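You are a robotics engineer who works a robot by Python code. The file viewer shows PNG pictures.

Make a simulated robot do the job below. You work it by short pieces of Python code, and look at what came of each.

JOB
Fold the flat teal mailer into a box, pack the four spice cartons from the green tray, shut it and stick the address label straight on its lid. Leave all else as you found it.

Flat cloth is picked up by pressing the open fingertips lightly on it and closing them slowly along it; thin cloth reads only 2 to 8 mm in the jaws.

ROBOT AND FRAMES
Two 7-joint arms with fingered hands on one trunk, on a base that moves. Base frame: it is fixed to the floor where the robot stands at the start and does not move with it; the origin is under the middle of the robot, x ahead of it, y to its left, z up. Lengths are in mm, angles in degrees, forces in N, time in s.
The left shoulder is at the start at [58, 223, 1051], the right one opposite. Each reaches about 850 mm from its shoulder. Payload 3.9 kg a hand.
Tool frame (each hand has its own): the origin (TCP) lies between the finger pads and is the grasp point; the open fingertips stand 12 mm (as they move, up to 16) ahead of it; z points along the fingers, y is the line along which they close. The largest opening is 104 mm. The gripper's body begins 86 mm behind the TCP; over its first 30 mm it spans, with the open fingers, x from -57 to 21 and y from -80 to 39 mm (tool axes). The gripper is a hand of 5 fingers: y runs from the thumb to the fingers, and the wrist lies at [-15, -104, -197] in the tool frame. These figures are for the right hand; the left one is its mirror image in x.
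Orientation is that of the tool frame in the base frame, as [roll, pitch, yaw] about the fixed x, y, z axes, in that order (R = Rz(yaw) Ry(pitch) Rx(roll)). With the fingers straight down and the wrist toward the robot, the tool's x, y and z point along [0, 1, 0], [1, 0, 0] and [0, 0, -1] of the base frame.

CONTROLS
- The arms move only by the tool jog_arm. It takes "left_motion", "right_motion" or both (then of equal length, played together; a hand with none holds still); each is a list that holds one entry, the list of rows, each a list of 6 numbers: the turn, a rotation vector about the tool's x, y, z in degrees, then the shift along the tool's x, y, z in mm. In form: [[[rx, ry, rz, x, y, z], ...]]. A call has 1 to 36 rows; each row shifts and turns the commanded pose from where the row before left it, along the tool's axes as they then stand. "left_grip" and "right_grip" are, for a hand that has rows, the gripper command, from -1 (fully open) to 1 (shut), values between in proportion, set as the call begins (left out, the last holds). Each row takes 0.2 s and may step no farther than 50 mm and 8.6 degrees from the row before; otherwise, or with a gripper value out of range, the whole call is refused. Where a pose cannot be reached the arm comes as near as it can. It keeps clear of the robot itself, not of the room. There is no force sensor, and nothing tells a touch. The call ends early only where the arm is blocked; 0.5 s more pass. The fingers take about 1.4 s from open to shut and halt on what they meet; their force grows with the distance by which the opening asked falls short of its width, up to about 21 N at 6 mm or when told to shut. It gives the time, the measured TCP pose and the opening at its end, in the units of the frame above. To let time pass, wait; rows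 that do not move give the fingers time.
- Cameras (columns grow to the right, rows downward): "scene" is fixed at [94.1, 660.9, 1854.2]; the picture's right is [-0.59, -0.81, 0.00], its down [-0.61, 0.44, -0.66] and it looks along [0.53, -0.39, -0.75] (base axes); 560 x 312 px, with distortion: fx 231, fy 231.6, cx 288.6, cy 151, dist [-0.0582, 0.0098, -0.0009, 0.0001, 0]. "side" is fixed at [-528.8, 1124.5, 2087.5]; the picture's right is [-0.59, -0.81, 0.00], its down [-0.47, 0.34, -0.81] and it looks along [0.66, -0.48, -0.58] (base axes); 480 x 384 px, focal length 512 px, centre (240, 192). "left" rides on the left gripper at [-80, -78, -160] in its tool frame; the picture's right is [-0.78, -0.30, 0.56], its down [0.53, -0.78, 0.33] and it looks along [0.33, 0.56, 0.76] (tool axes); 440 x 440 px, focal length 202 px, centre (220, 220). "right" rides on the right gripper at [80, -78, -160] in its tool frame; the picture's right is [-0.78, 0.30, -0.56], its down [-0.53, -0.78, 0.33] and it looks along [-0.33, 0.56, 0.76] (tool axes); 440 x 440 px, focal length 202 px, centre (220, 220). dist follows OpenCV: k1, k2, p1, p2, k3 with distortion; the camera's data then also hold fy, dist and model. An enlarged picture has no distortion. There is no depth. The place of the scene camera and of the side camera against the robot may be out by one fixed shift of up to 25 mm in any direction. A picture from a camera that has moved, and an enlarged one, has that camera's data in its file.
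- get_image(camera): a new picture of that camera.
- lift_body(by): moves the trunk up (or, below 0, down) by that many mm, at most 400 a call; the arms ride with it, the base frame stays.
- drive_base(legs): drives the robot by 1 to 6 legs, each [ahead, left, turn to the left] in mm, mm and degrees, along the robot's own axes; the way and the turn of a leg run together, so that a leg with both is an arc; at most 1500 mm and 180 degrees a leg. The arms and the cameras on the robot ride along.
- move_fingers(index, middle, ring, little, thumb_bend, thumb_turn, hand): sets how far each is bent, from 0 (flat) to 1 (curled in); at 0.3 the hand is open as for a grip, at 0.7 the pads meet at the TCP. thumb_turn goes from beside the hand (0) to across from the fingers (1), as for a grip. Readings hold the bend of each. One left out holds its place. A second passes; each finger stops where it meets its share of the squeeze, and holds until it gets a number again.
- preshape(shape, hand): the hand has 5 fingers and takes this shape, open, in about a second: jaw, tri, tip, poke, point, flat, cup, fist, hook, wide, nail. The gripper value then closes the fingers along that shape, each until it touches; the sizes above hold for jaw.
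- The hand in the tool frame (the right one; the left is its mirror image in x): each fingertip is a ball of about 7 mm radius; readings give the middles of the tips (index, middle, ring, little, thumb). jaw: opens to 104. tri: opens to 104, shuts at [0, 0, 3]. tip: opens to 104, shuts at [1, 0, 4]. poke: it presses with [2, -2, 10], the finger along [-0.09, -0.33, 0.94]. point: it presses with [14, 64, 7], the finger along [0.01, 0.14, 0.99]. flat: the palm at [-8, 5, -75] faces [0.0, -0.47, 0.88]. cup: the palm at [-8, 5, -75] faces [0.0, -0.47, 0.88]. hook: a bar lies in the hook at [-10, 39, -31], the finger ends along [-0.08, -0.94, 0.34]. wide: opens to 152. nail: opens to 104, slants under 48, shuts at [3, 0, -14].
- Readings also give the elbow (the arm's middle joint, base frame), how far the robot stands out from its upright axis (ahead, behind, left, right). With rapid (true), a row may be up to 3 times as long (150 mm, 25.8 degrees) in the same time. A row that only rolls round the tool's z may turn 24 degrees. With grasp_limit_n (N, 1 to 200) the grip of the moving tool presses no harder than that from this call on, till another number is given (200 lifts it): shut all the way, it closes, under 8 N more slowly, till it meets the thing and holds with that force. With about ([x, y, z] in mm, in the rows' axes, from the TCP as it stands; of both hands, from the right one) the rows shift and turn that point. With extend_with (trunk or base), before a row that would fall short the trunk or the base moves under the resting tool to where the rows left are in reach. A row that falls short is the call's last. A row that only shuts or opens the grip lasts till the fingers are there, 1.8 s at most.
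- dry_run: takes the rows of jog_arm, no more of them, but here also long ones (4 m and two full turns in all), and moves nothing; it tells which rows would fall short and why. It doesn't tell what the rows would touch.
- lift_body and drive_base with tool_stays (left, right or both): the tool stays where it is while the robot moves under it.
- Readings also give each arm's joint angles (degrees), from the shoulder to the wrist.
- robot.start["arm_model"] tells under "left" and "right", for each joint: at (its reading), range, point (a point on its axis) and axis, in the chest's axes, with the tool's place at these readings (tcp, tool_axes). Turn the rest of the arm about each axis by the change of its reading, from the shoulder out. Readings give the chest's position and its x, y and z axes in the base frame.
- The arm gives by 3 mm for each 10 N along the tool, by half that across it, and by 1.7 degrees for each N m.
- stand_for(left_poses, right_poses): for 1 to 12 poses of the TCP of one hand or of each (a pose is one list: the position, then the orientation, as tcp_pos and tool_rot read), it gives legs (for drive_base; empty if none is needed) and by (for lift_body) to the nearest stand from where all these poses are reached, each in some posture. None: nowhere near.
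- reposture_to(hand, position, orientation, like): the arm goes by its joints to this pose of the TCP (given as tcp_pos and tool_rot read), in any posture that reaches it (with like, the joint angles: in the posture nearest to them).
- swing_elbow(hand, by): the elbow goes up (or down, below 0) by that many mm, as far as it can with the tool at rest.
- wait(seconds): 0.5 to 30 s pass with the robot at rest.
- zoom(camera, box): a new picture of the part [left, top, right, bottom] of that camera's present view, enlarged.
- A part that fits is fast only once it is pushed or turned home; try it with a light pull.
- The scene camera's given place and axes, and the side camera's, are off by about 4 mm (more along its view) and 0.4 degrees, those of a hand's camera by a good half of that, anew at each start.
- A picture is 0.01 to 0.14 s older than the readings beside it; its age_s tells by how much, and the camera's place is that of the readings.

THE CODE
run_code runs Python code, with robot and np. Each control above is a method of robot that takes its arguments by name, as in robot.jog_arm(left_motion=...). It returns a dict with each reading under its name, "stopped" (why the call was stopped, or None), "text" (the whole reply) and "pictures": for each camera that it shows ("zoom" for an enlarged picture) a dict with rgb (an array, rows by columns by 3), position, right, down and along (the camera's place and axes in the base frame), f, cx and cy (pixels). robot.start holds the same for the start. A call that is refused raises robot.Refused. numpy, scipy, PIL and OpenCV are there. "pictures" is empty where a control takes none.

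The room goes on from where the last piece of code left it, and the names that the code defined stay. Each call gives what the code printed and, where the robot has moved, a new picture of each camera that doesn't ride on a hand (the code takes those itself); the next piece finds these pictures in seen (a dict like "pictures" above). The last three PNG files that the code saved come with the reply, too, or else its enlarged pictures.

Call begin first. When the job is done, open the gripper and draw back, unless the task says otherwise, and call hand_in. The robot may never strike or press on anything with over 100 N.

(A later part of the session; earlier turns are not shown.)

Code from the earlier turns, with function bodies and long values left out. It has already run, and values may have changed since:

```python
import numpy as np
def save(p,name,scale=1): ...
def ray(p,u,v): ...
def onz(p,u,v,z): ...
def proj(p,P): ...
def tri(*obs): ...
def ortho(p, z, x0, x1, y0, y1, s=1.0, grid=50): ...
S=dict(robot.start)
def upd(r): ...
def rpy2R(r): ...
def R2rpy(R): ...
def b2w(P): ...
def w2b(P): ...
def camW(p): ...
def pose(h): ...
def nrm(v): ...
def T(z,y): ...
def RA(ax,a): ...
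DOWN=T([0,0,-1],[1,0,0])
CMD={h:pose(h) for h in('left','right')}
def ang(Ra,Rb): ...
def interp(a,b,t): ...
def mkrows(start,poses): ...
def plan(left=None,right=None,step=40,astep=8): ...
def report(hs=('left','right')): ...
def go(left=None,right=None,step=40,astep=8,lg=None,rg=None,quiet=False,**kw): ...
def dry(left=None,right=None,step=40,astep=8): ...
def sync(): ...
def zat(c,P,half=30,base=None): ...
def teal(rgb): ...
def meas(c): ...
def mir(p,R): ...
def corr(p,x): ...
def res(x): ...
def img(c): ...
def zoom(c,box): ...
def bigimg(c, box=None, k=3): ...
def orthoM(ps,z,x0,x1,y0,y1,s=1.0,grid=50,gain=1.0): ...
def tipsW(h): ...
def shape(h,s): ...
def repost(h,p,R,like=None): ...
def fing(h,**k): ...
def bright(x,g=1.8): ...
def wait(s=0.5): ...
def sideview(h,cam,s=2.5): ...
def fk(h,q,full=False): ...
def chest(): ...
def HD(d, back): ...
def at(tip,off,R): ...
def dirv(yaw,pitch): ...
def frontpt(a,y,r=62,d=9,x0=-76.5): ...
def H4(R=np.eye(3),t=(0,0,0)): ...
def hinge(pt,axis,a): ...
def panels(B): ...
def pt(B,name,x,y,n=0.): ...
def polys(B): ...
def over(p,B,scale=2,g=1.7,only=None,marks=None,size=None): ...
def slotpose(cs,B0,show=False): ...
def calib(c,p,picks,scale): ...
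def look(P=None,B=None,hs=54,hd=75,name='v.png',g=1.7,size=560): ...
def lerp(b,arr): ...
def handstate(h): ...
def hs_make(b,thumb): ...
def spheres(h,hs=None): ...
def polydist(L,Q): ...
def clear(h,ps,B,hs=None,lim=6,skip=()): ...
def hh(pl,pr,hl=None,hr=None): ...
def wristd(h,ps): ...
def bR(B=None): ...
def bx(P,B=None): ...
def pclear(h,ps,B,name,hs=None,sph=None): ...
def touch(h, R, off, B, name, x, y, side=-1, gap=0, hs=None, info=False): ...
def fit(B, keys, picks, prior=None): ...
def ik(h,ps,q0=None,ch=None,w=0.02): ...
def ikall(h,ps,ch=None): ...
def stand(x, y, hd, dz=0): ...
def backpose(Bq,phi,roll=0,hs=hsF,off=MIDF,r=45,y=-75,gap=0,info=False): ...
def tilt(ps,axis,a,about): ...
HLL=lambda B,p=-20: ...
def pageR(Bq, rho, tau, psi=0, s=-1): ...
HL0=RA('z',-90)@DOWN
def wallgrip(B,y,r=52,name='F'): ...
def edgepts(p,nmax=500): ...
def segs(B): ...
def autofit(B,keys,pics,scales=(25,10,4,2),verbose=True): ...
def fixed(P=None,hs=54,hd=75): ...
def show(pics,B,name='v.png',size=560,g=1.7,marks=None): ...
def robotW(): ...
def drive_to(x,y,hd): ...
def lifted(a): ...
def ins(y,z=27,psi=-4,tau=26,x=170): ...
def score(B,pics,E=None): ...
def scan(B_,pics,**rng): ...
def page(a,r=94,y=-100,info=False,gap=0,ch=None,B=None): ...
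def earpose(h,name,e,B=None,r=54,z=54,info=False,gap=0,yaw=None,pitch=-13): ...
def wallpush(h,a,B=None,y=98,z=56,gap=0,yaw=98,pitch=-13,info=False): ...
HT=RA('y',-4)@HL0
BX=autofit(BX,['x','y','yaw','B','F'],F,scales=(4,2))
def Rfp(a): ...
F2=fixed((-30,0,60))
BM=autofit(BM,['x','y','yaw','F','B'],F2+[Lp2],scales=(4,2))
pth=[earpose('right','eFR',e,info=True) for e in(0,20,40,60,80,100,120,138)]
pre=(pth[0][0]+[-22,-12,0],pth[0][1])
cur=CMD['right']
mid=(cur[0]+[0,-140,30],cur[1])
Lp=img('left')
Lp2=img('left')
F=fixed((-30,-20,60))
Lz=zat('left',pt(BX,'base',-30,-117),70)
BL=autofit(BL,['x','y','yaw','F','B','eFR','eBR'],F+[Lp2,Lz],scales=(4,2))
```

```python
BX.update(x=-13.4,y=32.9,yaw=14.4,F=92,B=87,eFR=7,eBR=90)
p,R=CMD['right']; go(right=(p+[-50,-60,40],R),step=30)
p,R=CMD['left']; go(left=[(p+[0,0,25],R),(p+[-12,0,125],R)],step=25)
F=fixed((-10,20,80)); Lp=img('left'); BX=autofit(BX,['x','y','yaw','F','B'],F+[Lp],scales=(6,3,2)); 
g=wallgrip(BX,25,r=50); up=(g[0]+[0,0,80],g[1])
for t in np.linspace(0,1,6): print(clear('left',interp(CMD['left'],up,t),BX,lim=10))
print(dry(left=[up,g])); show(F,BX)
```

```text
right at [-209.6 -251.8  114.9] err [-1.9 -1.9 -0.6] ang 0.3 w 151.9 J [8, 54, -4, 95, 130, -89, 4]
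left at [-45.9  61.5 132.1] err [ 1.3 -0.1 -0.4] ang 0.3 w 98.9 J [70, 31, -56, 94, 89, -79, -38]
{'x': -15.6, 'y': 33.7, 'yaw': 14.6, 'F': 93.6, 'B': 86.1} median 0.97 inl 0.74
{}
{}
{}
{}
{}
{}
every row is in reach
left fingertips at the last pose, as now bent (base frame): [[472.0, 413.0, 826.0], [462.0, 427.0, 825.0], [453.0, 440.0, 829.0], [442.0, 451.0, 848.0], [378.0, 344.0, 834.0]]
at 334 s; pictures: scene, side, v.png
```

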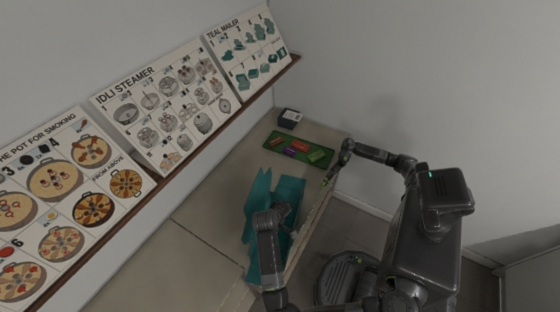

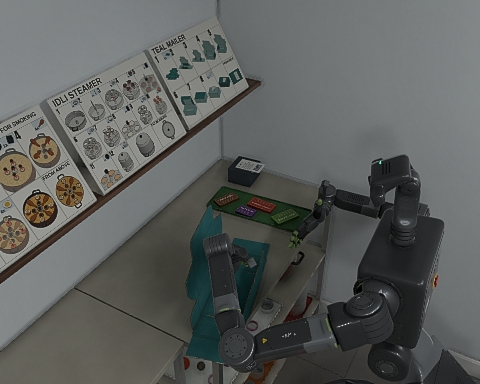

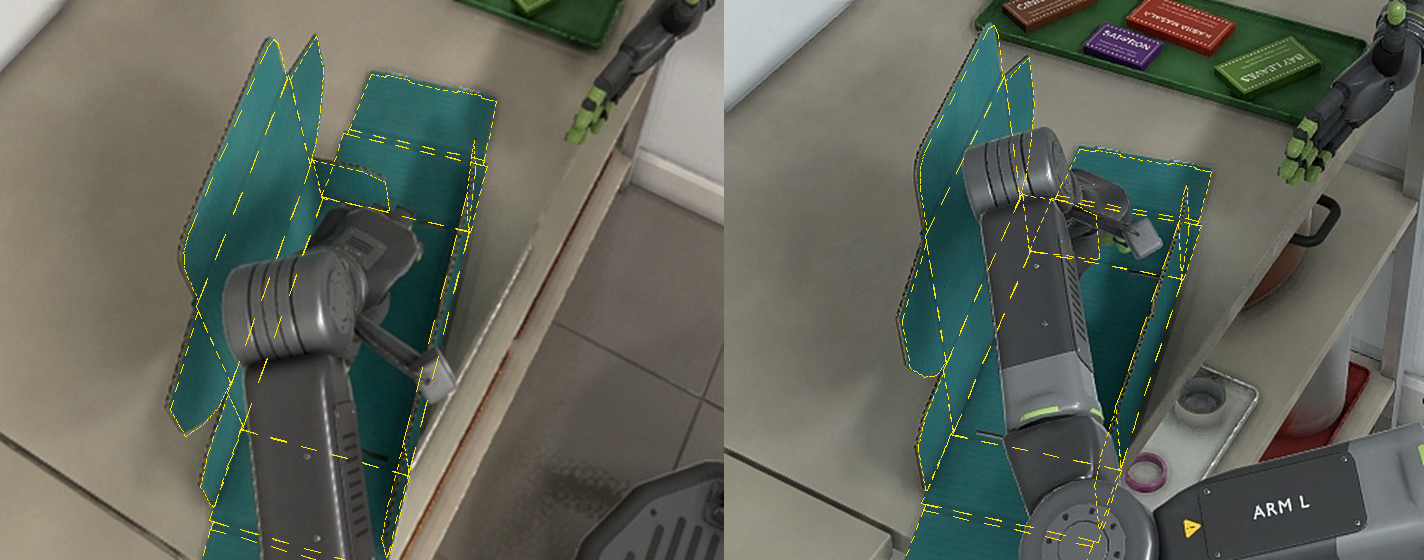

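```python
BX['F']=90; g=wallgrip(BX,20,r=52); up=(g[0]+[0,0,80],g[1])
go(left=up,lg=-0.2); go(left=g,step=20)
go(left=g,lg=1,grasp_limit_n=200); wait(0.5); print(S['left_fingertips'])
B1=dict(BX,x=-25,y=-5,yaw=-4,F=86); g1=wallgrip(B1,20,r=52)
go(left=[(g[0]+[0,0,2],g[1]),(g1[0]+[0,0,2],g1[1]),g1],step=6,astep=2)
F=fixed((-10,0,80)); Lp=img('left')
BL=scan(B1,F,yaw=range(-6,16,2),y=range(-15,25,5),x=range(-35,-10,5)); BL=autofit(BL,['x','y','yaw','F','B'],F+[Lp],scales=(6,3,2)); show(F,BL)
```

```text
left at [-94.3  33.  133.8] err [ 0.4 -0.8 -0.2] ang 0.4 w 62.6 J [74, 18, -71, 118, 38, -116, 92]
left at [-95.2  34.6  54.7] err [-0.5  0.8  0.7] ang 0.2 w 62.6 J [74, 21, -86, 116, 34, -104, 99]
left at [-95.   34.6  54.6] err [-0.3  0.8  0.6] ang 0.1 w 0.1 J [74, 21, -85, 116, 34, -104, 99]
[[-5.9, 2.8, 4.1], [9.5, 2.7, 3.7], [28.1, 1.7, 0.3], [43.1, 2.0, -12.4], [-0.2, -9.0, 1.9]]
left at [-103.4   20.5   54.7] err [ 0.2 -0.   0.8] ang 0.5 w 0.1 J [75, 25, -89, 121, 30, -92, 88]
{'x': -29.8, 'y': 5.7, 'yaw': 5.1, 'F': 90.6, 'B': 85.2} median 0.79 inl 0.81
at 344 s; pictures: scene, side, v.png
```

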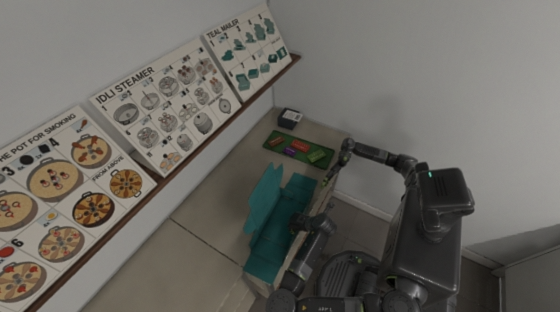

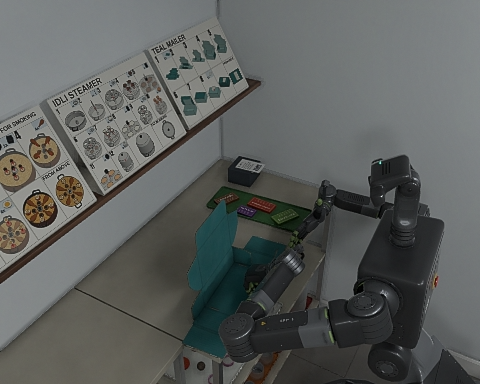

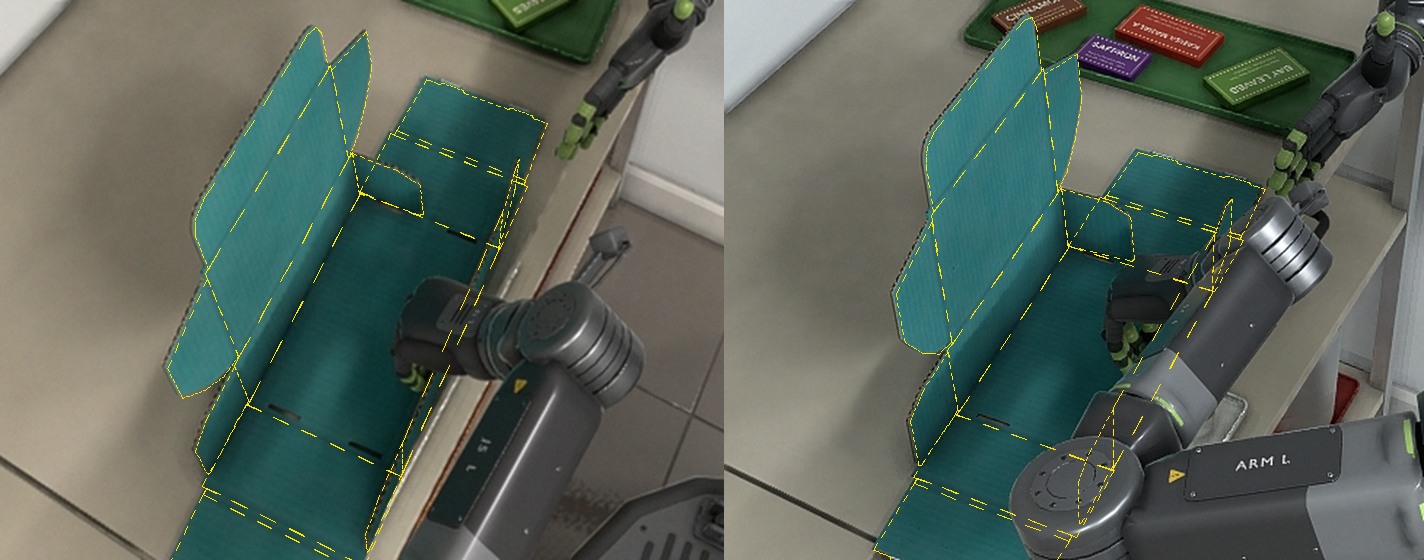

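```python
p,R=CMD['left']; go(left=(p+[0,0,1],RA('z',-7)@R),astep=2)
go(left=CMD['left'],lg=-0.2); wait(0.5)
p,R=CMD['left']; go(left=(p+[0,0,85],R),step=25)
F=fixed((-10,0,80)); Lp=img('left')
BX=autofit(dict(BL,yaw=1),['x','y','yaw','F','B'],F+[Lp],scales=(8,4,2))
go(left=(bx([-35,35,135]),bR()@HL0),lg=-1); go(left=(bx([-35,35,25]),bR()@HL0),step=30)
go(left=(bx([-35,35,10]),bR()@HL0),step=8); go(left=(bx([-55,35,10]),bR()@HL0),step=5); go(left=(bx([-55,35,6]),bR()@HL0),step=5)
F=fixed((-10,0,80)); Lp=img('left')
BX=autofit(BX,['x','y','yaw','F','B'],F+[Lp],scales=(8,4,2)); show(F,BX); show([Lp],BX,'a.png',800)
```

```text
left at [-105.4   19.4   54.1] err [-1.9 -1.2 -0.8] ang 0.2 w 0.1 J [76, 28, -90, 122, 30, -85, 82]
left at [-105.1   19.4   54.4] err [-1.5 -1.1 -0.5] ang 0.2 w 60.8 J [76, 28, -90, 122, 30, -85, 82]
left at [-105.    18.3  139.8] err [-1.4 -2.3 -0.1] ang 0.2 w 60.9 J [84, 27, -82, 125, 43, -92, 80]
{'x': -33.1, 'y': -1.9, 'yaw': -0.3, 'F': 88.5, 'B': 85.3} median 0.80 inl 0.82
left at [-68.5  30.6 134.3] err [-0.6 -2.7 -0.7] ang 0.4 w 95.9 J [84, 32, -77, 95, 102, -67, -35]
left at [-69.9  35.   25.1] err [-2.   1.7  0.1] ang 0.3 w 95.9 J [74, 32, -81, 91, 96, -58, -41]
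left at [-68.6  33.2  13.9] err [-0.6 -0.1  3.9] ang 0.5 w 95.6 J [73, 31, -81, 90, 95, -57, -42]
left at [-86.2  31.7  13.2] err [ 1.7 -1.7  3.2] ang 0.7 w 96.3 J [73, 33, -83, 95, 94, -55, -39]
left at [-87.5  31.   12.4] err [ 0.5 -2.3  6.4] ang 1.1 w 96.3 J [73, 33, -83, 95, 94, -54, -40]
{'x': -33.2, 'y': -1.9, 'yaw': -0.3, 'F': 88.9, 'B': 85.3} median 0.83 inl 0.81
at 357 s; pictures: scene, side, v.png, a.png
```

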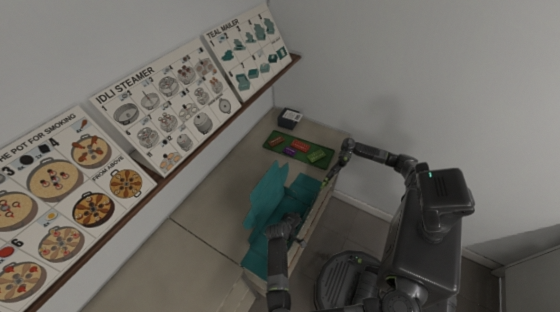

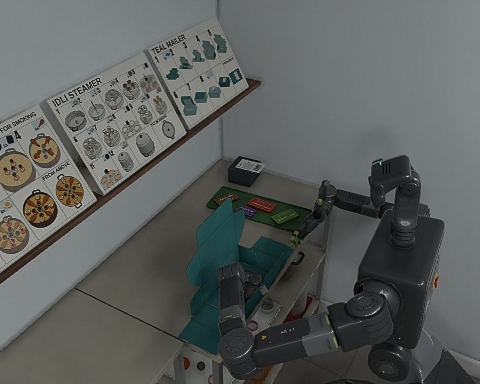

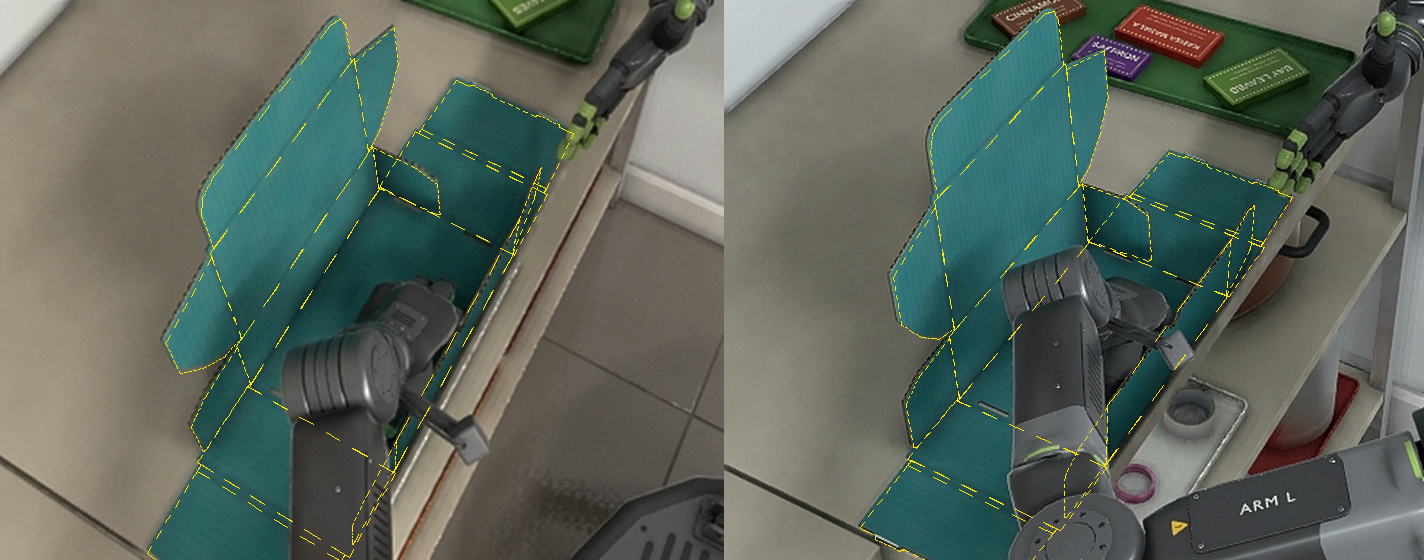

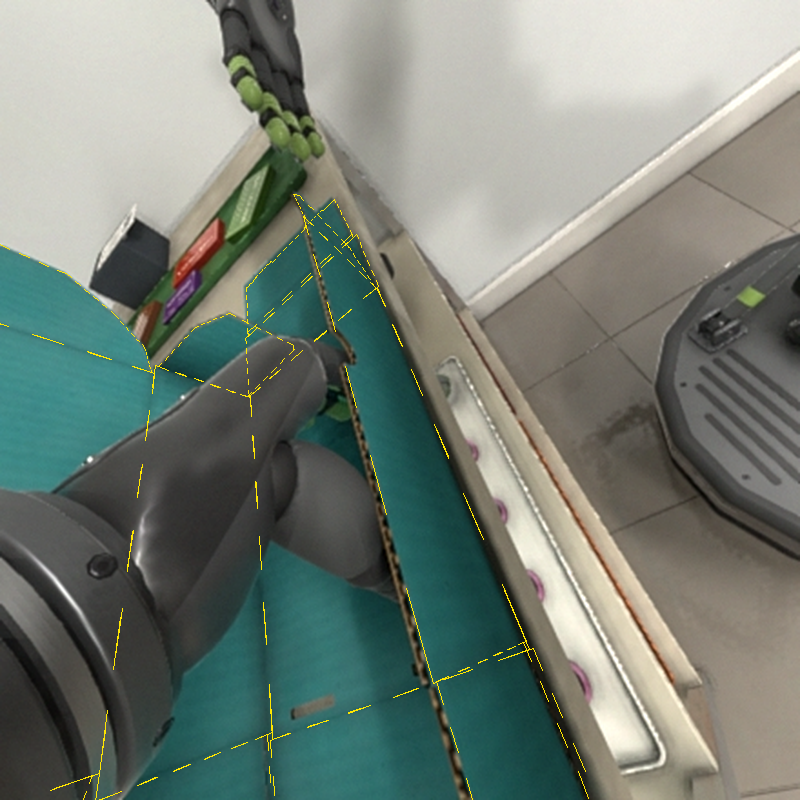

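```python
go(left=(bx([-55,35,9]),bR()@HL0),step=5,quiet=True); go(left=(bx([-60,35,9]),bR()@HL0),step=5,quiet=True); go(left=(bx([-60,35,6]),bR()@HL0),step=5)
Lp=img('left'); BX=autofit(BX,['x','y','yaw','F'],[Lp]+fixed((-10,0,80)),scales=(4,2))
def earlow(h,name,e,**k): return earpose(h,name,e,z=float(np.interp(e,[0,60,100],[30,32,42])),pitch=float(np.interp(e,[0,60,100],[-35,-33,-25])),r=56,**k)
pth=[earlow('right','eFR',e,info=True) for e in(0,13,26,40,60,80,100,120,138)]
pre=(pth[0][0]+[-25,-10,0],pth[0][1]); print(hh(pose('left'),pth[-1]),dry(right=[pre]+pth))
go(right=pre,step=30); go(right=pth[:4],step=8)
Lp=img('left'); F=fixed((-30,-20,60)); BL=autofit(dict(BX,eFR=35),['x','y','yaw','F','eFR'],F+[Lp],scales=(6,3,2)); show([Lp],BL,'a.png',800); show(F,BL)
```

```text
left at [-90.9  32.3  13.5] err [ 2.2 -1.1  7.5] ang 1.2 w 95.5 J [72, 34, -83, 96, 93, -54, -39]
{'x': -32.6, 'y': -1.0, 'yaw': -0.3, 'F': 86.3} median 0.90 inl 0.80
0 (np.str_('middle'), array([-104.5, -173.5,   -8.4])) {} [-221.6 -377.   184. ]
13 (np.str_('middle'), array([-104.9, -173.5,   -8.4])) {} [-195.5 -385.1  183.3]
26 (np.str_('middle'), array([-105.4, -173.5,   -8.4])) {'IR:little': 3.0, 'table:little': 6.0} [-169.1 -389.4  182.5]
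40 (np.str_('index'), array([-129.4, -168.1,   -8.4])) {'IR:little': 3.0} [-141.2 -390.   181.7]
60 (np.str_('index'), array([-130.3, -169.7,   -8.3])) {'mR:little': 4.0, 'IR:little': 4.0} [-104.1 -385.1  180.2]
80 (np.str_('index'), array([-135.6, -171.4,   -8.4])) {} [ -80.5 -379.   169.1]
100 (np.str_('middle'), array([-116.5, -173.5,   -8.4])) {} [ -62.4 -367.8  156.8]
120 (np.str_('middle'), array([-116.5, -173.5,   -8.4])) {} [ -49.9 -348.4  156.4]
138 (np.str_('middle'), array([-116.5, -173.5,   -8.4])) {} [ -44.2 -332.2  155.7]
(41, 'middle', 'middle') every row is in reach
right fingertips at the last pose, as now bent (base frame): [[494.0, 279.0, 848.0], [495.0, 280.0, 823.0], [501.0, 263.0, 807.0], [513.0, 233.0, 798.0], [503.0, 195.0, 992.0]]
right at [-250.1 -203.8   55.2] err [-2.2 -0.7 -2.1] ang 0.6 w 151.9 J [-18, 62, 6, 125, 102, -59, 21]
right at [-181.4 -200.    68.6] err [-2.8  0.8 -0.4] ang 0.4 w 152.0 J [15, 55, -14, 106, 108, -76, 20]
{'x': -32.7, 'y': -1.8, 'yaw': -0.2, 'F': 86.6, 'eFR': 32.3} median 0.90 inl 0.80
at 367 s; pictures: scene, side, a.png, v.png
```

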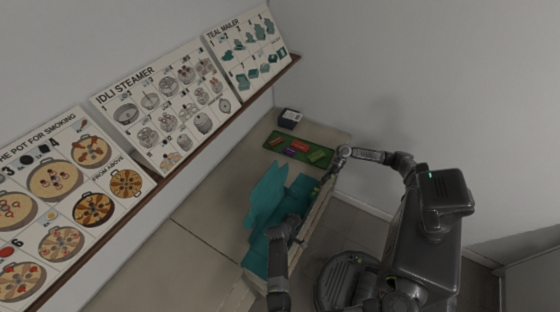

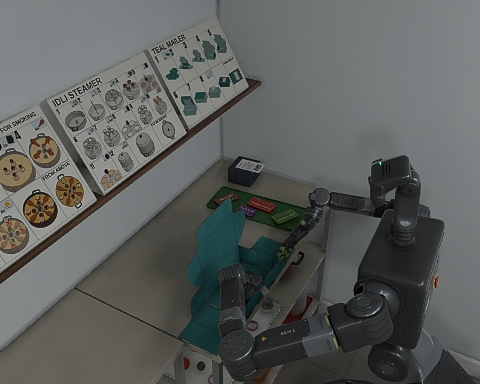

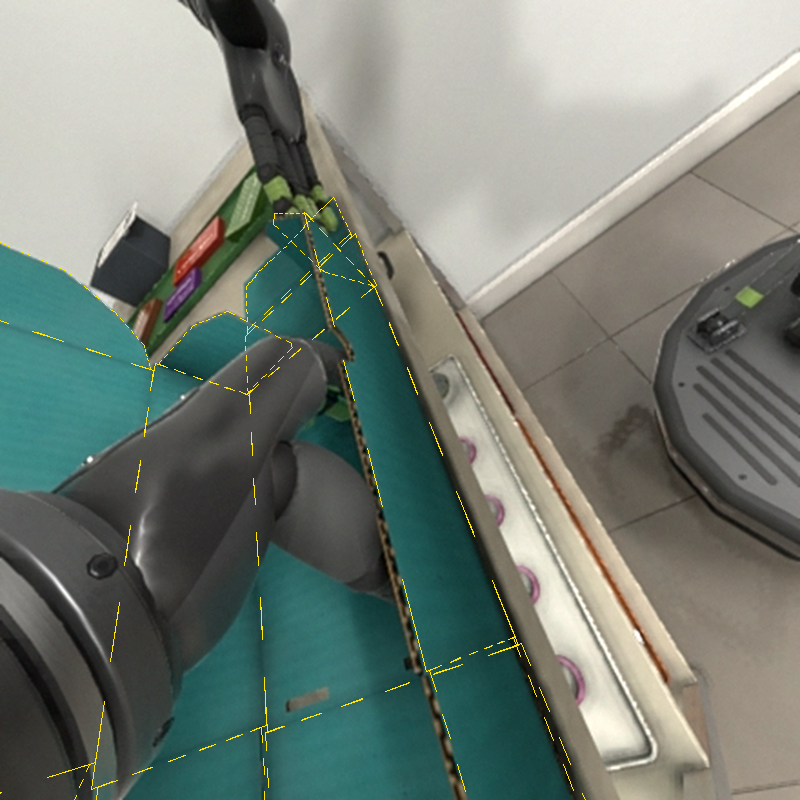

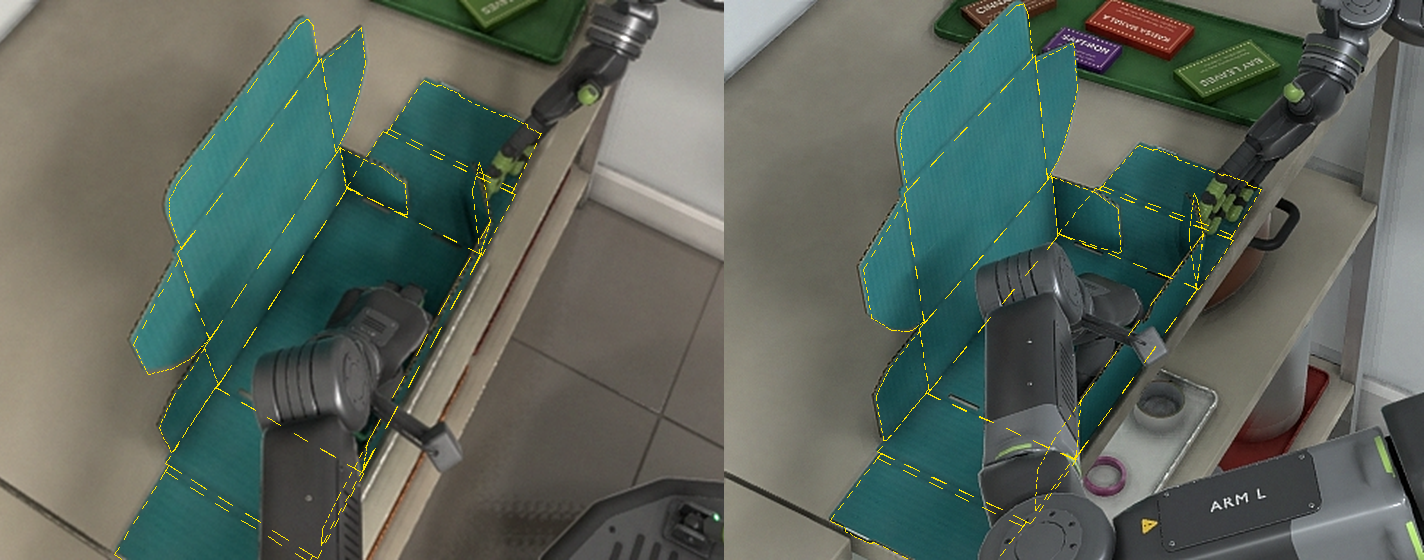

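```python
go(right=pth[4:],step=10); Lp=img('left')
go(right=[earlow('right','eFR',e,gap=2) for e in(120,100,80,65)],step=15); Lp2=img('left'); F=fixed((-30,-20,60)); Lz=zat('left',pt(BX,'base',-30,-117),70)
BL=scan(BX,[Lp2,Lz]+F,F=range(70,96,3),eFR=range(70,110,5)); BL=autofit(BL,['x','y','yaw','F','B','eFR'],F+[Lp2,Lz],scales=(3,2))
save(np.hstack([over(Lp,dict(BL,eFR=130),size=700),over(Lz,BL,size=700)]),'a.png'); show(F,BL)
```

```text
right at [-147.1 -146.3   85.1] err [-1.5 -0.2 -0.4] ang 0.6 w 151.8 J [36, 38, -27, 86, 112, -93, 16]
right at [-159.6 -197.6   75.4] err [-2.3 -1.3  0. ] ang 0.7 w 151.3 J [25, 50, -19, 96, 109, -85, 18]
{'x': -33.0, 'y': -1.6, 'yaw': 0.0, 'F': 84.6, 'B': 85.1, 'eFR': 94.6} median 1.14 inl 0.69
at 375 s; pictures: scene, side, a.png, v.png
```

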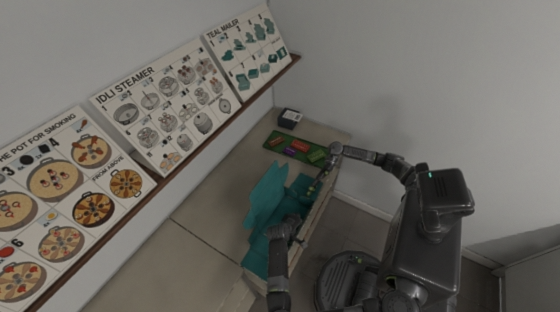

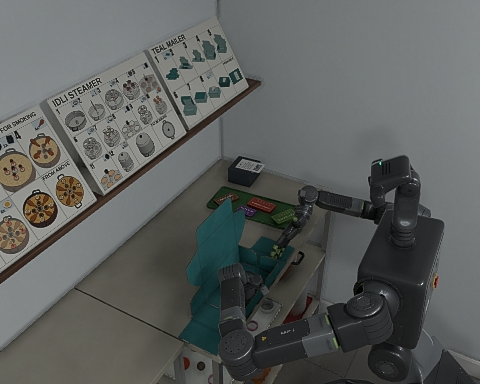

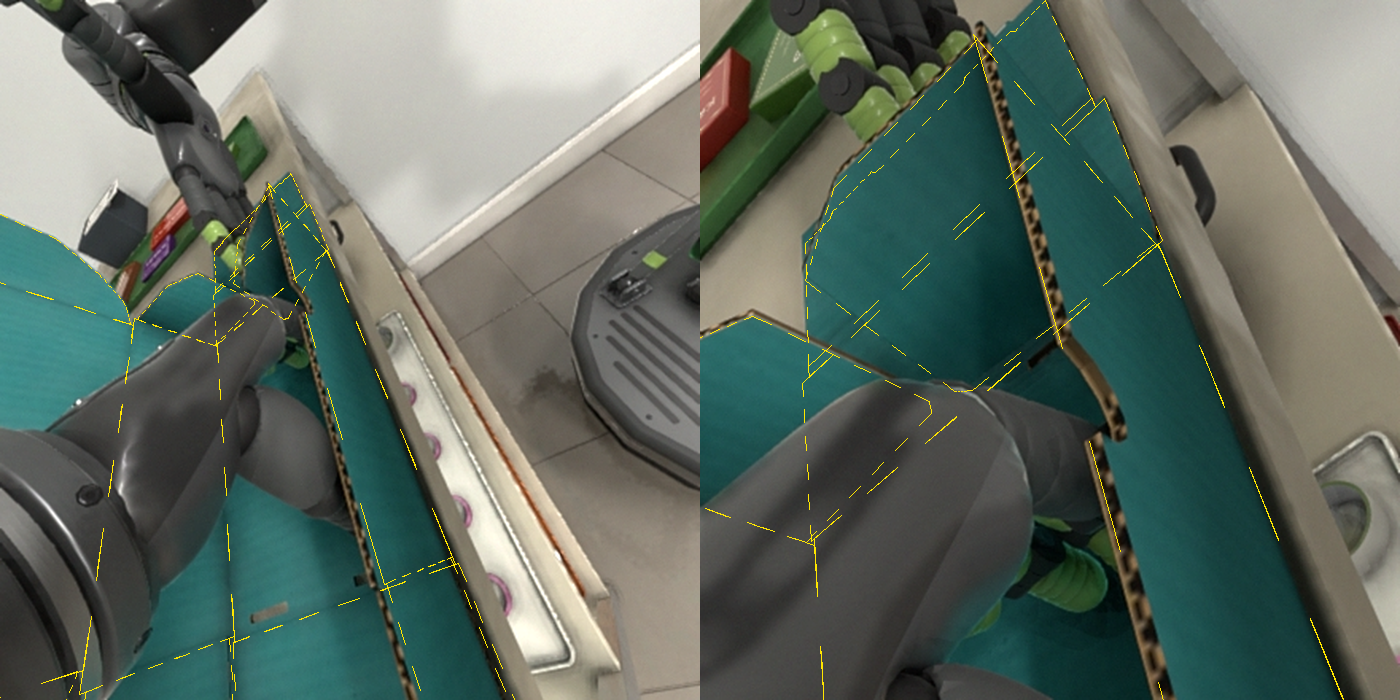

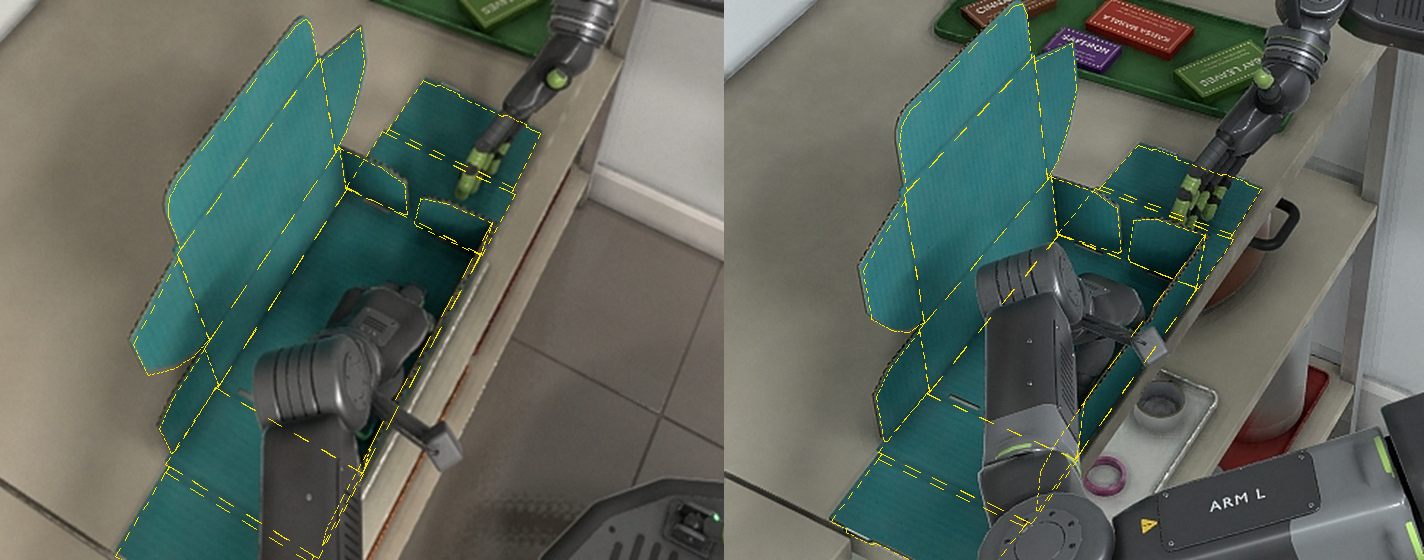

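```python
BX.update(x=-33,y=-1.6,yaw=0,F=85,B=85,eFR=94,eBR=90)
p,R=CMD['right']; go(right=(p+[-10,-50,90],R),step=30)
go(left=[(bx([-50,35,20]),bR()@HL0),(bx([-35,35,135]),bR()@HL0)],step=20)
go(left=([-90,270,170],RA('z',-60)@DOWN))
shape('left','flat'); fing('left',index=0,middle=0,ring=0,little=0,thumb_bend=0.3,thumb_turn=0); fing('left',thumb_bend=0.3,thumb_turn=0)
shape('right','jaw')
HR0=RA('z',90)@DOWN
print(dry(right=[([-70,-230,180],HR0),(bx([-35,-35,135]),bR()@HR0),(bx([-50,-35,10]),bR()@HR0)]))
print(S['left_bend'],S['left_fingertips'])
pth=[earlow('left','eFL',e,info=True) for e in(0,13,26,40,60,80,100,120,138)]
pre=(pth[0][0]+[-25,10,0],pth[0][1]); mid=(pre[0]+[0,40,110],pre[1])
print(dry(left=[mid,pre]+pth))
```

```text
right at [-169.  -245.1  165.4] err [-1.7  1.2  0. ] ang 0.6 w 151.3 J [28, 59, -13, 100, 120, -91, 23]
left at [-67.6  33.6 134. ] err [ 0.4  0.2 -1. ] ang 0.4 w 99.8 J [84, 32, -77, 95, 101, -67, -34]
left at [-90.8 271.  171.6] err [-0.8  1.   1.6] ang 0.3 w 99.8 J [83, 70, -71, 108, 105, -66, -28]
every row is in reach
right fingertips at the last pose, as now bent (base frame): [[432.0, 368.0, 788.0], [448.0, 375.0, 786.0], [461.0, 387.0, 792.0], [479.0, 387.0, 810.0], [480.0, 258.0, 789.0]]
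[0.0, 0.0, 0.0, 0.01, 0.35, 0.04] [[-12.3, 97.8, -27.0], [11.3, 106.0, -19.4], [32.8, 97.5, -24.3], [54.4, 75.2, -35.7], [-107.7, -28.1, -80.4]]
0 (np.str_('middle'), array([-104.5,  173.5,   -8.4])) {} [-220.7  375.4  183.8]
13 (np.str_('middle'), array([-104.9,  173.5,   -8.4])) {} [-194.6  383.3  183.3]
26 (np.str_('middle'), array([-105.4,  173.5,   -8.4])) {'IL:little': 4.0} [-168.1  387.5  182.9]
40 (np.str_('index'), array([-129.5,  168.5,   -8.4])) {'IL:little': 4.0} [-140.6  388.2  182.3]
60 (np.str_('index'), array([-130.4,  170.2,   -8.3])) {'mL:little': 5.0, 'IL:little': 5.0} [-103.4  383.1  181.2]
80 (np.str_('index'), array([-135.6,  171.9,   -8.4])) {} [-79.9 376.7 170.2]
100 (np.str_('middle'), array([-116.5,  173.5,   -8.4])) {} [-61.9 365.3 158.1]
120 (np.str_('middle'), array([-116.5,  173.5,   -8.4])) {} [-49.5 345.9 157.6]
138 (np.str_('middle'), array([-116.5,  173.5,   -8.4])) {} [-43.9 329.7 156.7]
every row is in reach
left fingertips at the last pose, as now bent (base frame): [[430.0, 429.0, 850.0], [428.0, 428.0, 824.0], [419.0, 444.0, 809.0], [404.0, 472.0, 799.0], [370.0, 490.0, 994.0]]
at 387 s; pictures: scene, side
```

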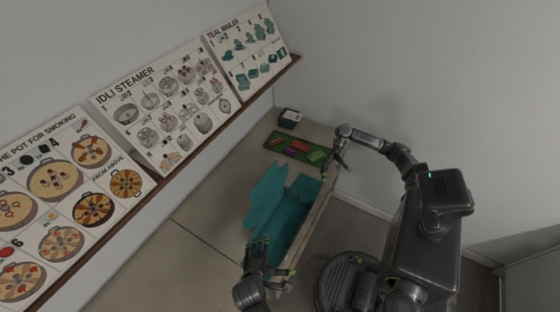

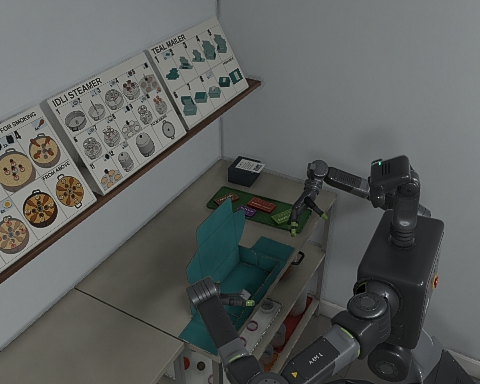

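```python
go(right=[([-70,-230,180],HR0),(bx([-35,-30,135]),bR()@HR0)],left=[mid,mid])
go(right=(bx([-35,-30,25]),bR()@HR0),step=30)
go(right=(bx([-35,-30,10]),bR()@HR0),step=8,quiet=True); go(right=(bx([-57,-30,10]),bR()@HR0),step=5,quiet=True); go(right=(bx([-57,-30,6]),bR()@HR0),step=5)
Rp=img('right'); F=fixed((-30,20,60)); BX=autofit(BX,['x','y','yaw','F','B'],F+[Rp],scales=(4,2))
pth=[earlow('left','eFL',e) for e in(0,13,26,40,60,80,100,120,138)]
pre=(pth[0][0]+[-25,10,0],pth[0][1])
go(left=pre,step=30); go(left=pth[:4],step=8)
Rp=img('right'); F=fixed((-30,20,60)); BL=autofit(dict(BX,eFL=35),['x','y','yaw','F','eFL'],F+[Rp],scales=(6,3,2)); show([Rp],BL,'a.png',800); show(F,BL)
```

```text
left at [-248.1  241.3  166.4] err [-0.3 -0.2 -0.7] ang 0.5 w 152.5 J [70, 95, -76, 124, 135, -54, 11]
right at [-69.2 -30.  134.5] err [-1.2  1.6 -0.5] ang 0.4 w 95.2 J [62, 24, -44, 98, 80, -89, -30]
right at [-70.2 -30.3  24. ] err [-2.2  1.3 -1. ] ang 0.4 w 95.2 J [52, 25, -48, 94, 74, -79, -39]
right at [-90.1 -29.2  12.6] err [-0.1  2.4  6.6] ang 1.5 w 95.5 J [48, 27, -48, 98, 73, -76, -38]
{'x': -32.1, 'y': -6.2, 'yaw': -0.3, 'F': 82.9, 'B': 85.1} median 1.23 inl 0.68
left at [-246.8  199.1   53.4] err [ 0.2  1.2 -3.3] ang 0.2 w 152.5 J [59, 84, -84, 121, 127, -37, 5]
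left at [-181.5  194.2   69.4] err [-2.8 -1.6 -1.1] ang 0.2 w 152.4 J [68, 69, -85, 102, 136, -55, 2]
{'x': -32.2, 'y': -5.8, 'yaw': -0.2, 'F': 87.4, 'eFL': 43.2} median 1.30 inl 0.71
at 406 s; pictures: scene, side, a.png, v.png
```

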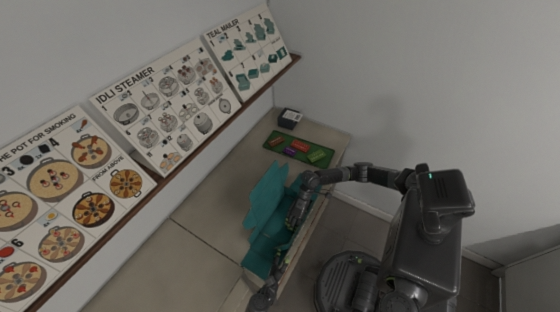

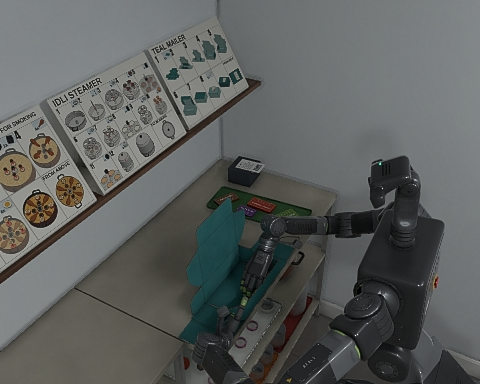

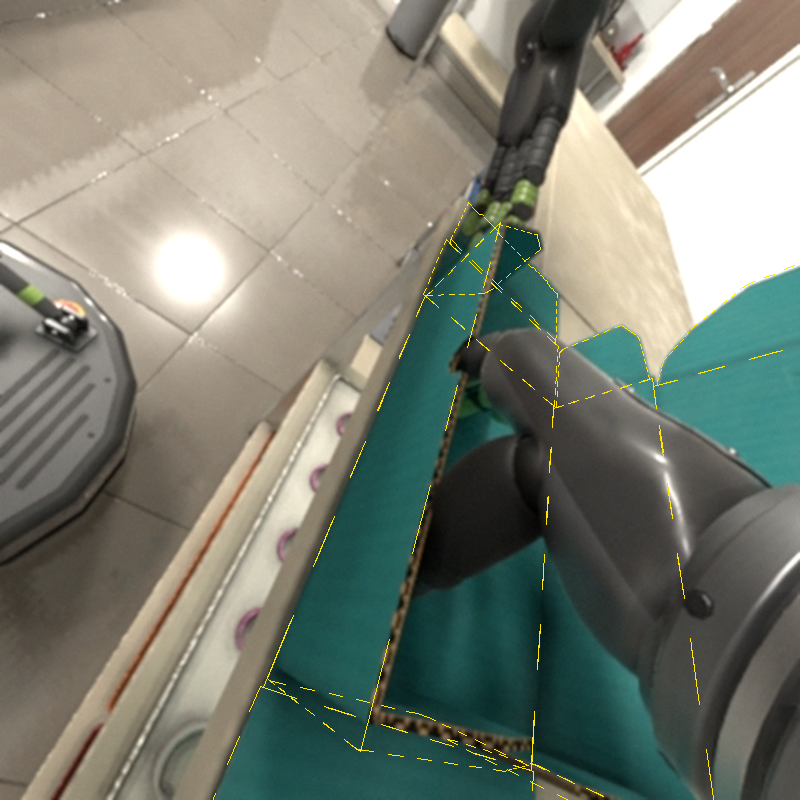

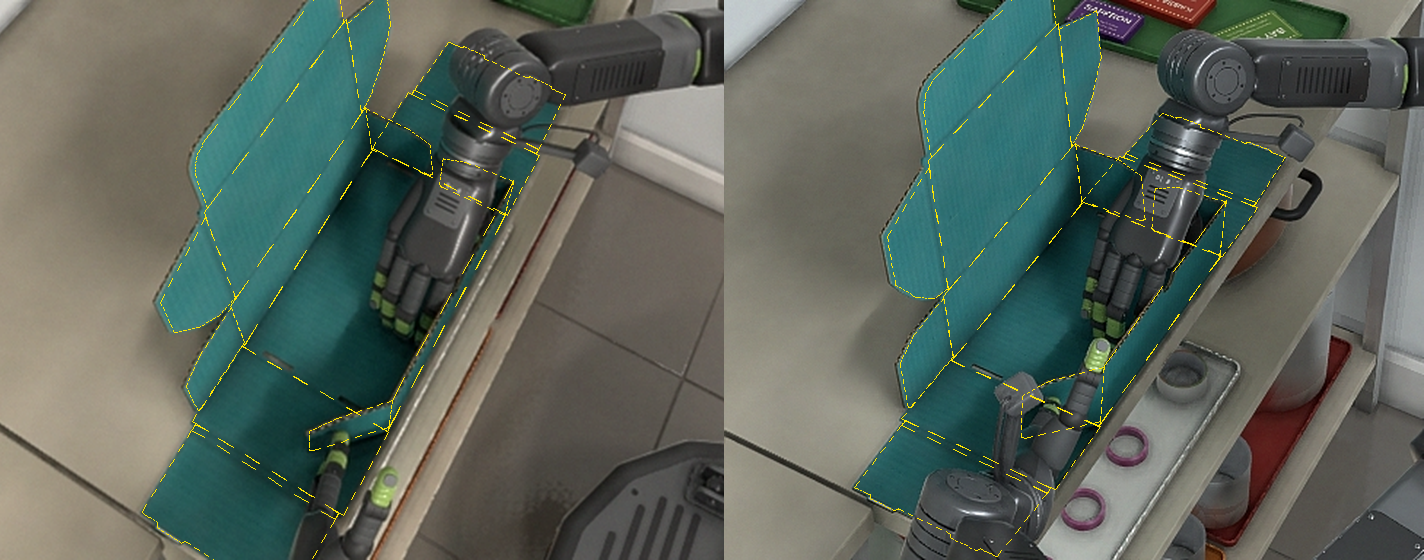

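```python
go(left=pth[4:],step=10)
go(left=[earlow('left','eFL',e,gap=2) for e in(120,100,80,65)],step=15)
p,R=CMD['left']; go(left=(p+[-10,60,90],R),step=30)
go(right=[(bx([-48,-30,20]),bR()@HR0),(bx([-40,-30,135]),bR()@HR0)],step=20)
go(right=(bx([-90,-60,150]),bR()@HR0))
Rp=img('right'); F=fixed((-30,20,60))
BL=autofit(dict(BX,eFL=92),['x','y','yaw','F','B','eFL','eFR','eBR'],F,scales=(4,2)); show([Rp],BL,'a.png',800); show(F,BL)
```

```text
left at [-145.   140.8   85.8] err [ 1.2  0.7 -2.1] ang 0.3 w 152.2 J [70, 49, -84, 80, 145, -74, -2]
left at [-156.7  190.6   76.5] err [ 0.3 -0.3 -1.4] ang 0.3 w 151.5 J [69, 62, -83, 92, 138, -64, 1]
left at [-166.4  251.9  166.4] err [ 0.6  1.  -1.5] ang 0.3 w 151.6 J [77, 71, -80, 94, 142, -76, 5]
right at [-75.9 -33.6 133.1] err [-3.6  2.4 -1.9] ang 0.4 w 97.5 J [62, 25, -44, 100, 81, -89, -29]
right at [-126.4  -66.3  150.2] err [-4.  -0.6  0.2] ang 0.6 w 97.5 J [58, 32, -40, 113, 84, -91, -23]
{'x': -34.5, 'y': -3.1, 'yaw': -0.5, 'F': 83.5, 'B': 84.6, 'eFL': 97.6, 'eFR': 58.6, 'eBR': 90.6} median 0.81 inl 0.85
at 418 s; pictures: scene, side, a.png, v.png
```

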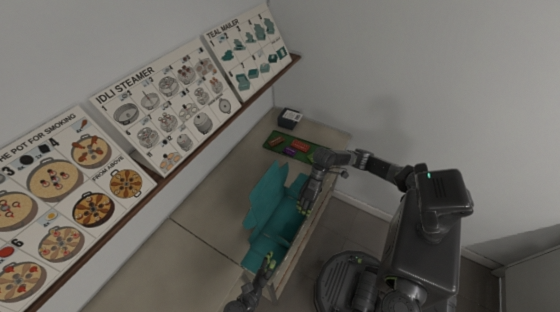

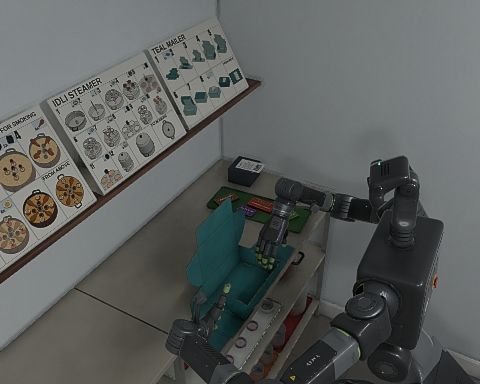

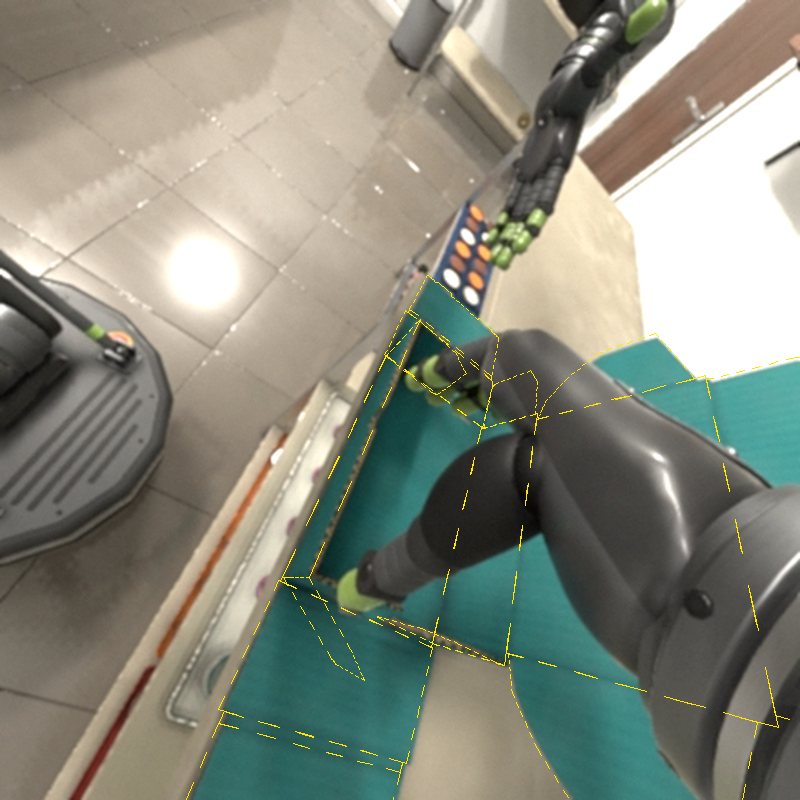

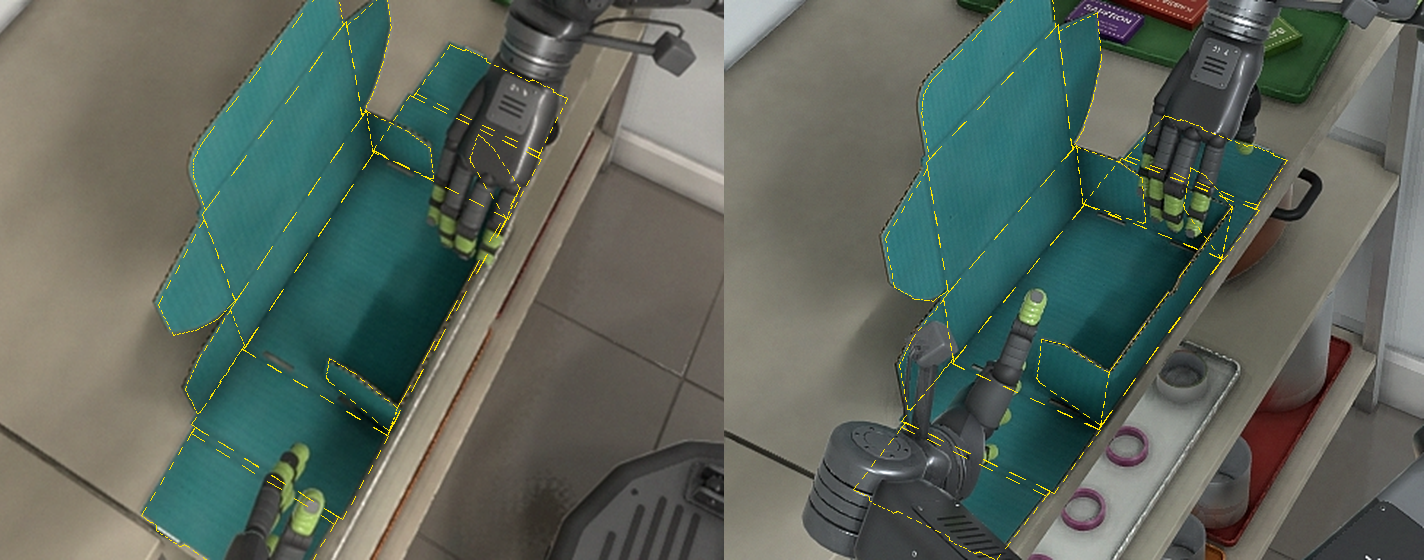

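```python
BX.update(x=-34,y=-3,yaw=-0.4,F=83.5,B=84.6,eFL=97,eFR=94,eBR=90)
drive_to(-478,5,-5); upd(robot.lift_body(by=-30)); sync()
pth=[earpose('left','eBL',e,z=float(np.interp(e,[0,60],[48,50])),pitch=-18,info=True) for e in(0,13,26,40,60,80,100,120,138)]
pre=(pth[0][0]+[15,30,0],pth[0][1]); mid=(pre[0]+[-70,25,60],pre[1])
print(dry(left=[mid,pre]+pth)); print(dry(right=[(bx([-20,-30,135]),bR()@HR0),(bx([-20,-30,10]),bR()@HR0)]))
print(hh(pth[-1],(bx([-20,-30,10]),bR()@HR0)), clear('right',(bx([-20,-30,13]),bR()@HR0),dict(BX,eBL=138,B=93),lim=12,skip=['base']))
for t in np.linspace(0,1,6): print(clear('left',interp(CMD['left'],mid,t),BX,lim=10),clear('left',interp(mid,pre,t),BX,lim=10))
```

```text
robot [-469.3    8.5   -5.2]
0 (np.str_('index'), array([146.3, 175. ,  -8.2])) {} [128.6 421.1 126.2]
13 (np.str_('index'), array([146.8, 175.5,  -8. ])) {} [109.9 423.5 127.9]
26 (np.str_('index'), array([147.2, 175.9,  -7.7])) {} [ 91.  422.4 129.6]
40 (np.str_('middle'), array([123.8, 171.5,  -8.4])) {} [ 72.5 418.3 131.3]
60 (np.str_('middle'), array([124.5, 171.5,  -8.4])) {} [ 49.3 407.6 133.3]
80 (np.str_('middle'), array([124.5, 171.5,  -8.4])) {} [ 31.1 392.3 134.3]
100 (np.str_('middle'), array([124.5, 171.5,  -8.4])) {} [ 19.  374.6 134.6]
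120 (np.str_('middle'), array([124.5, 171.5,  -8.4])) {} [ 13.5 356.7 134.3]
138 (np.str_('middle'), array([124.5, 171.5,  -8.4])) {} [ 13.8 342.3 133.5]
every row is in reach
left fingertips at the last pose, as now bent (base frame): [[492.0, 463.0, 859.0], [495.0, 460.0, 834.0], [487.0, 474.0, 816.0], [471.0, 500.0, 802.0], [422.0, 535.0, 991.0]]
every row is in reach
right fingertips at the last pose, as now bent (base frame): [[461.0, 383.0, 786.0], [476.0, 391.0, 785.0], [491.0, 399.0, 789.0], [506.0, 402.0, 808.0], [514.0, 278.0, 787.0]]
(48, 'middle', 'ringP') {'table:middle': 2.0, 'eFR:thumb': 3.0, 'table:index': 3.0, 'table:thumb': 4.0, 'table:ring': 6.0}
{} {}
{} {}
{} {}
{} {}
{} {}
{} {'table:little': 8.0}
at 424 s; pictures: scene, side
```

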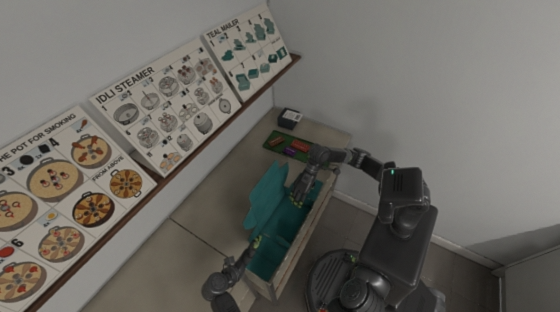

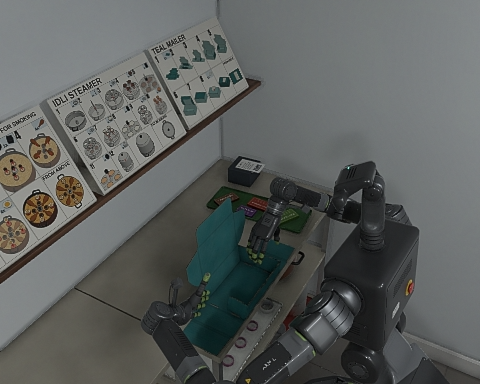

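```python
go(right=[(bx([-20,-22,140]),bR()@HR0),(bx([-20,-22,25]),bR()@HR0)],left=[mid,mid],step=30)
go(right=(bx([-20,-22,6.5]),bR()@HR0),step=8)
def eb(e,**k): return earpose('left','eBL',e,B=dict(BX,B=float(np.interp(e,[0,13,90,138],[85,90,90,84]))),z=51,pitch=-13,**k)
pth=[eb(e) for e in(0,13,26,40,60,80,100,120,138)]
pre=(pth[0][0]+[15,30,3],pth[0][1])
go(left=pre,step=30); go(left=pth[:4],step=8)
Rp=img('right'); F=fixed((-10,20,80)); BL=autofit(dict(BX,eBL=38,B=91),['x','y','yaw','B','eBL'],F,scales=(6,3,2)); show([Rp],BL,'a.png',800); show(F,BL)
```

```text
left at [-60.5 303.1 145.4] err [-0.4  0.7  1.9] ang 0.4 w 151.6 J [56, 56, -41, 64, 138, -115, 3]
right at [-53.9 -24.2  23.1] err [ 0.3  0.6 -1.9] ang 0.3 w 97.5 J [56, 23, -52, 103, 75, -82, -32]
right at [-53.4 -23.6  12.1] err [0.8 1.3 5.6] ang 1.3 w 96.1 J [55, 23, -52, 102, 75, -80, -34]
left at [ -4.7 284.1  97.6] err [-13.1   3.4  14.9] ang 1.0 w 151.6 J [80, 44, -97, 34, 163, -115, -24]
left at [-68.1 244.4  92.3] err [-14.9   4.9  13. ] ang 1.4 w 151.6 J [68, 61, -79, 71, 156, -94, -14]
{'x': -33.9, 'y': -7.4, 'yaw': -3.6, 'B': 84.6, 'eBL': 4.6} median 0.77 inl 0.82
at 435 s; pictures: scene, side, a.png, v.png
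```

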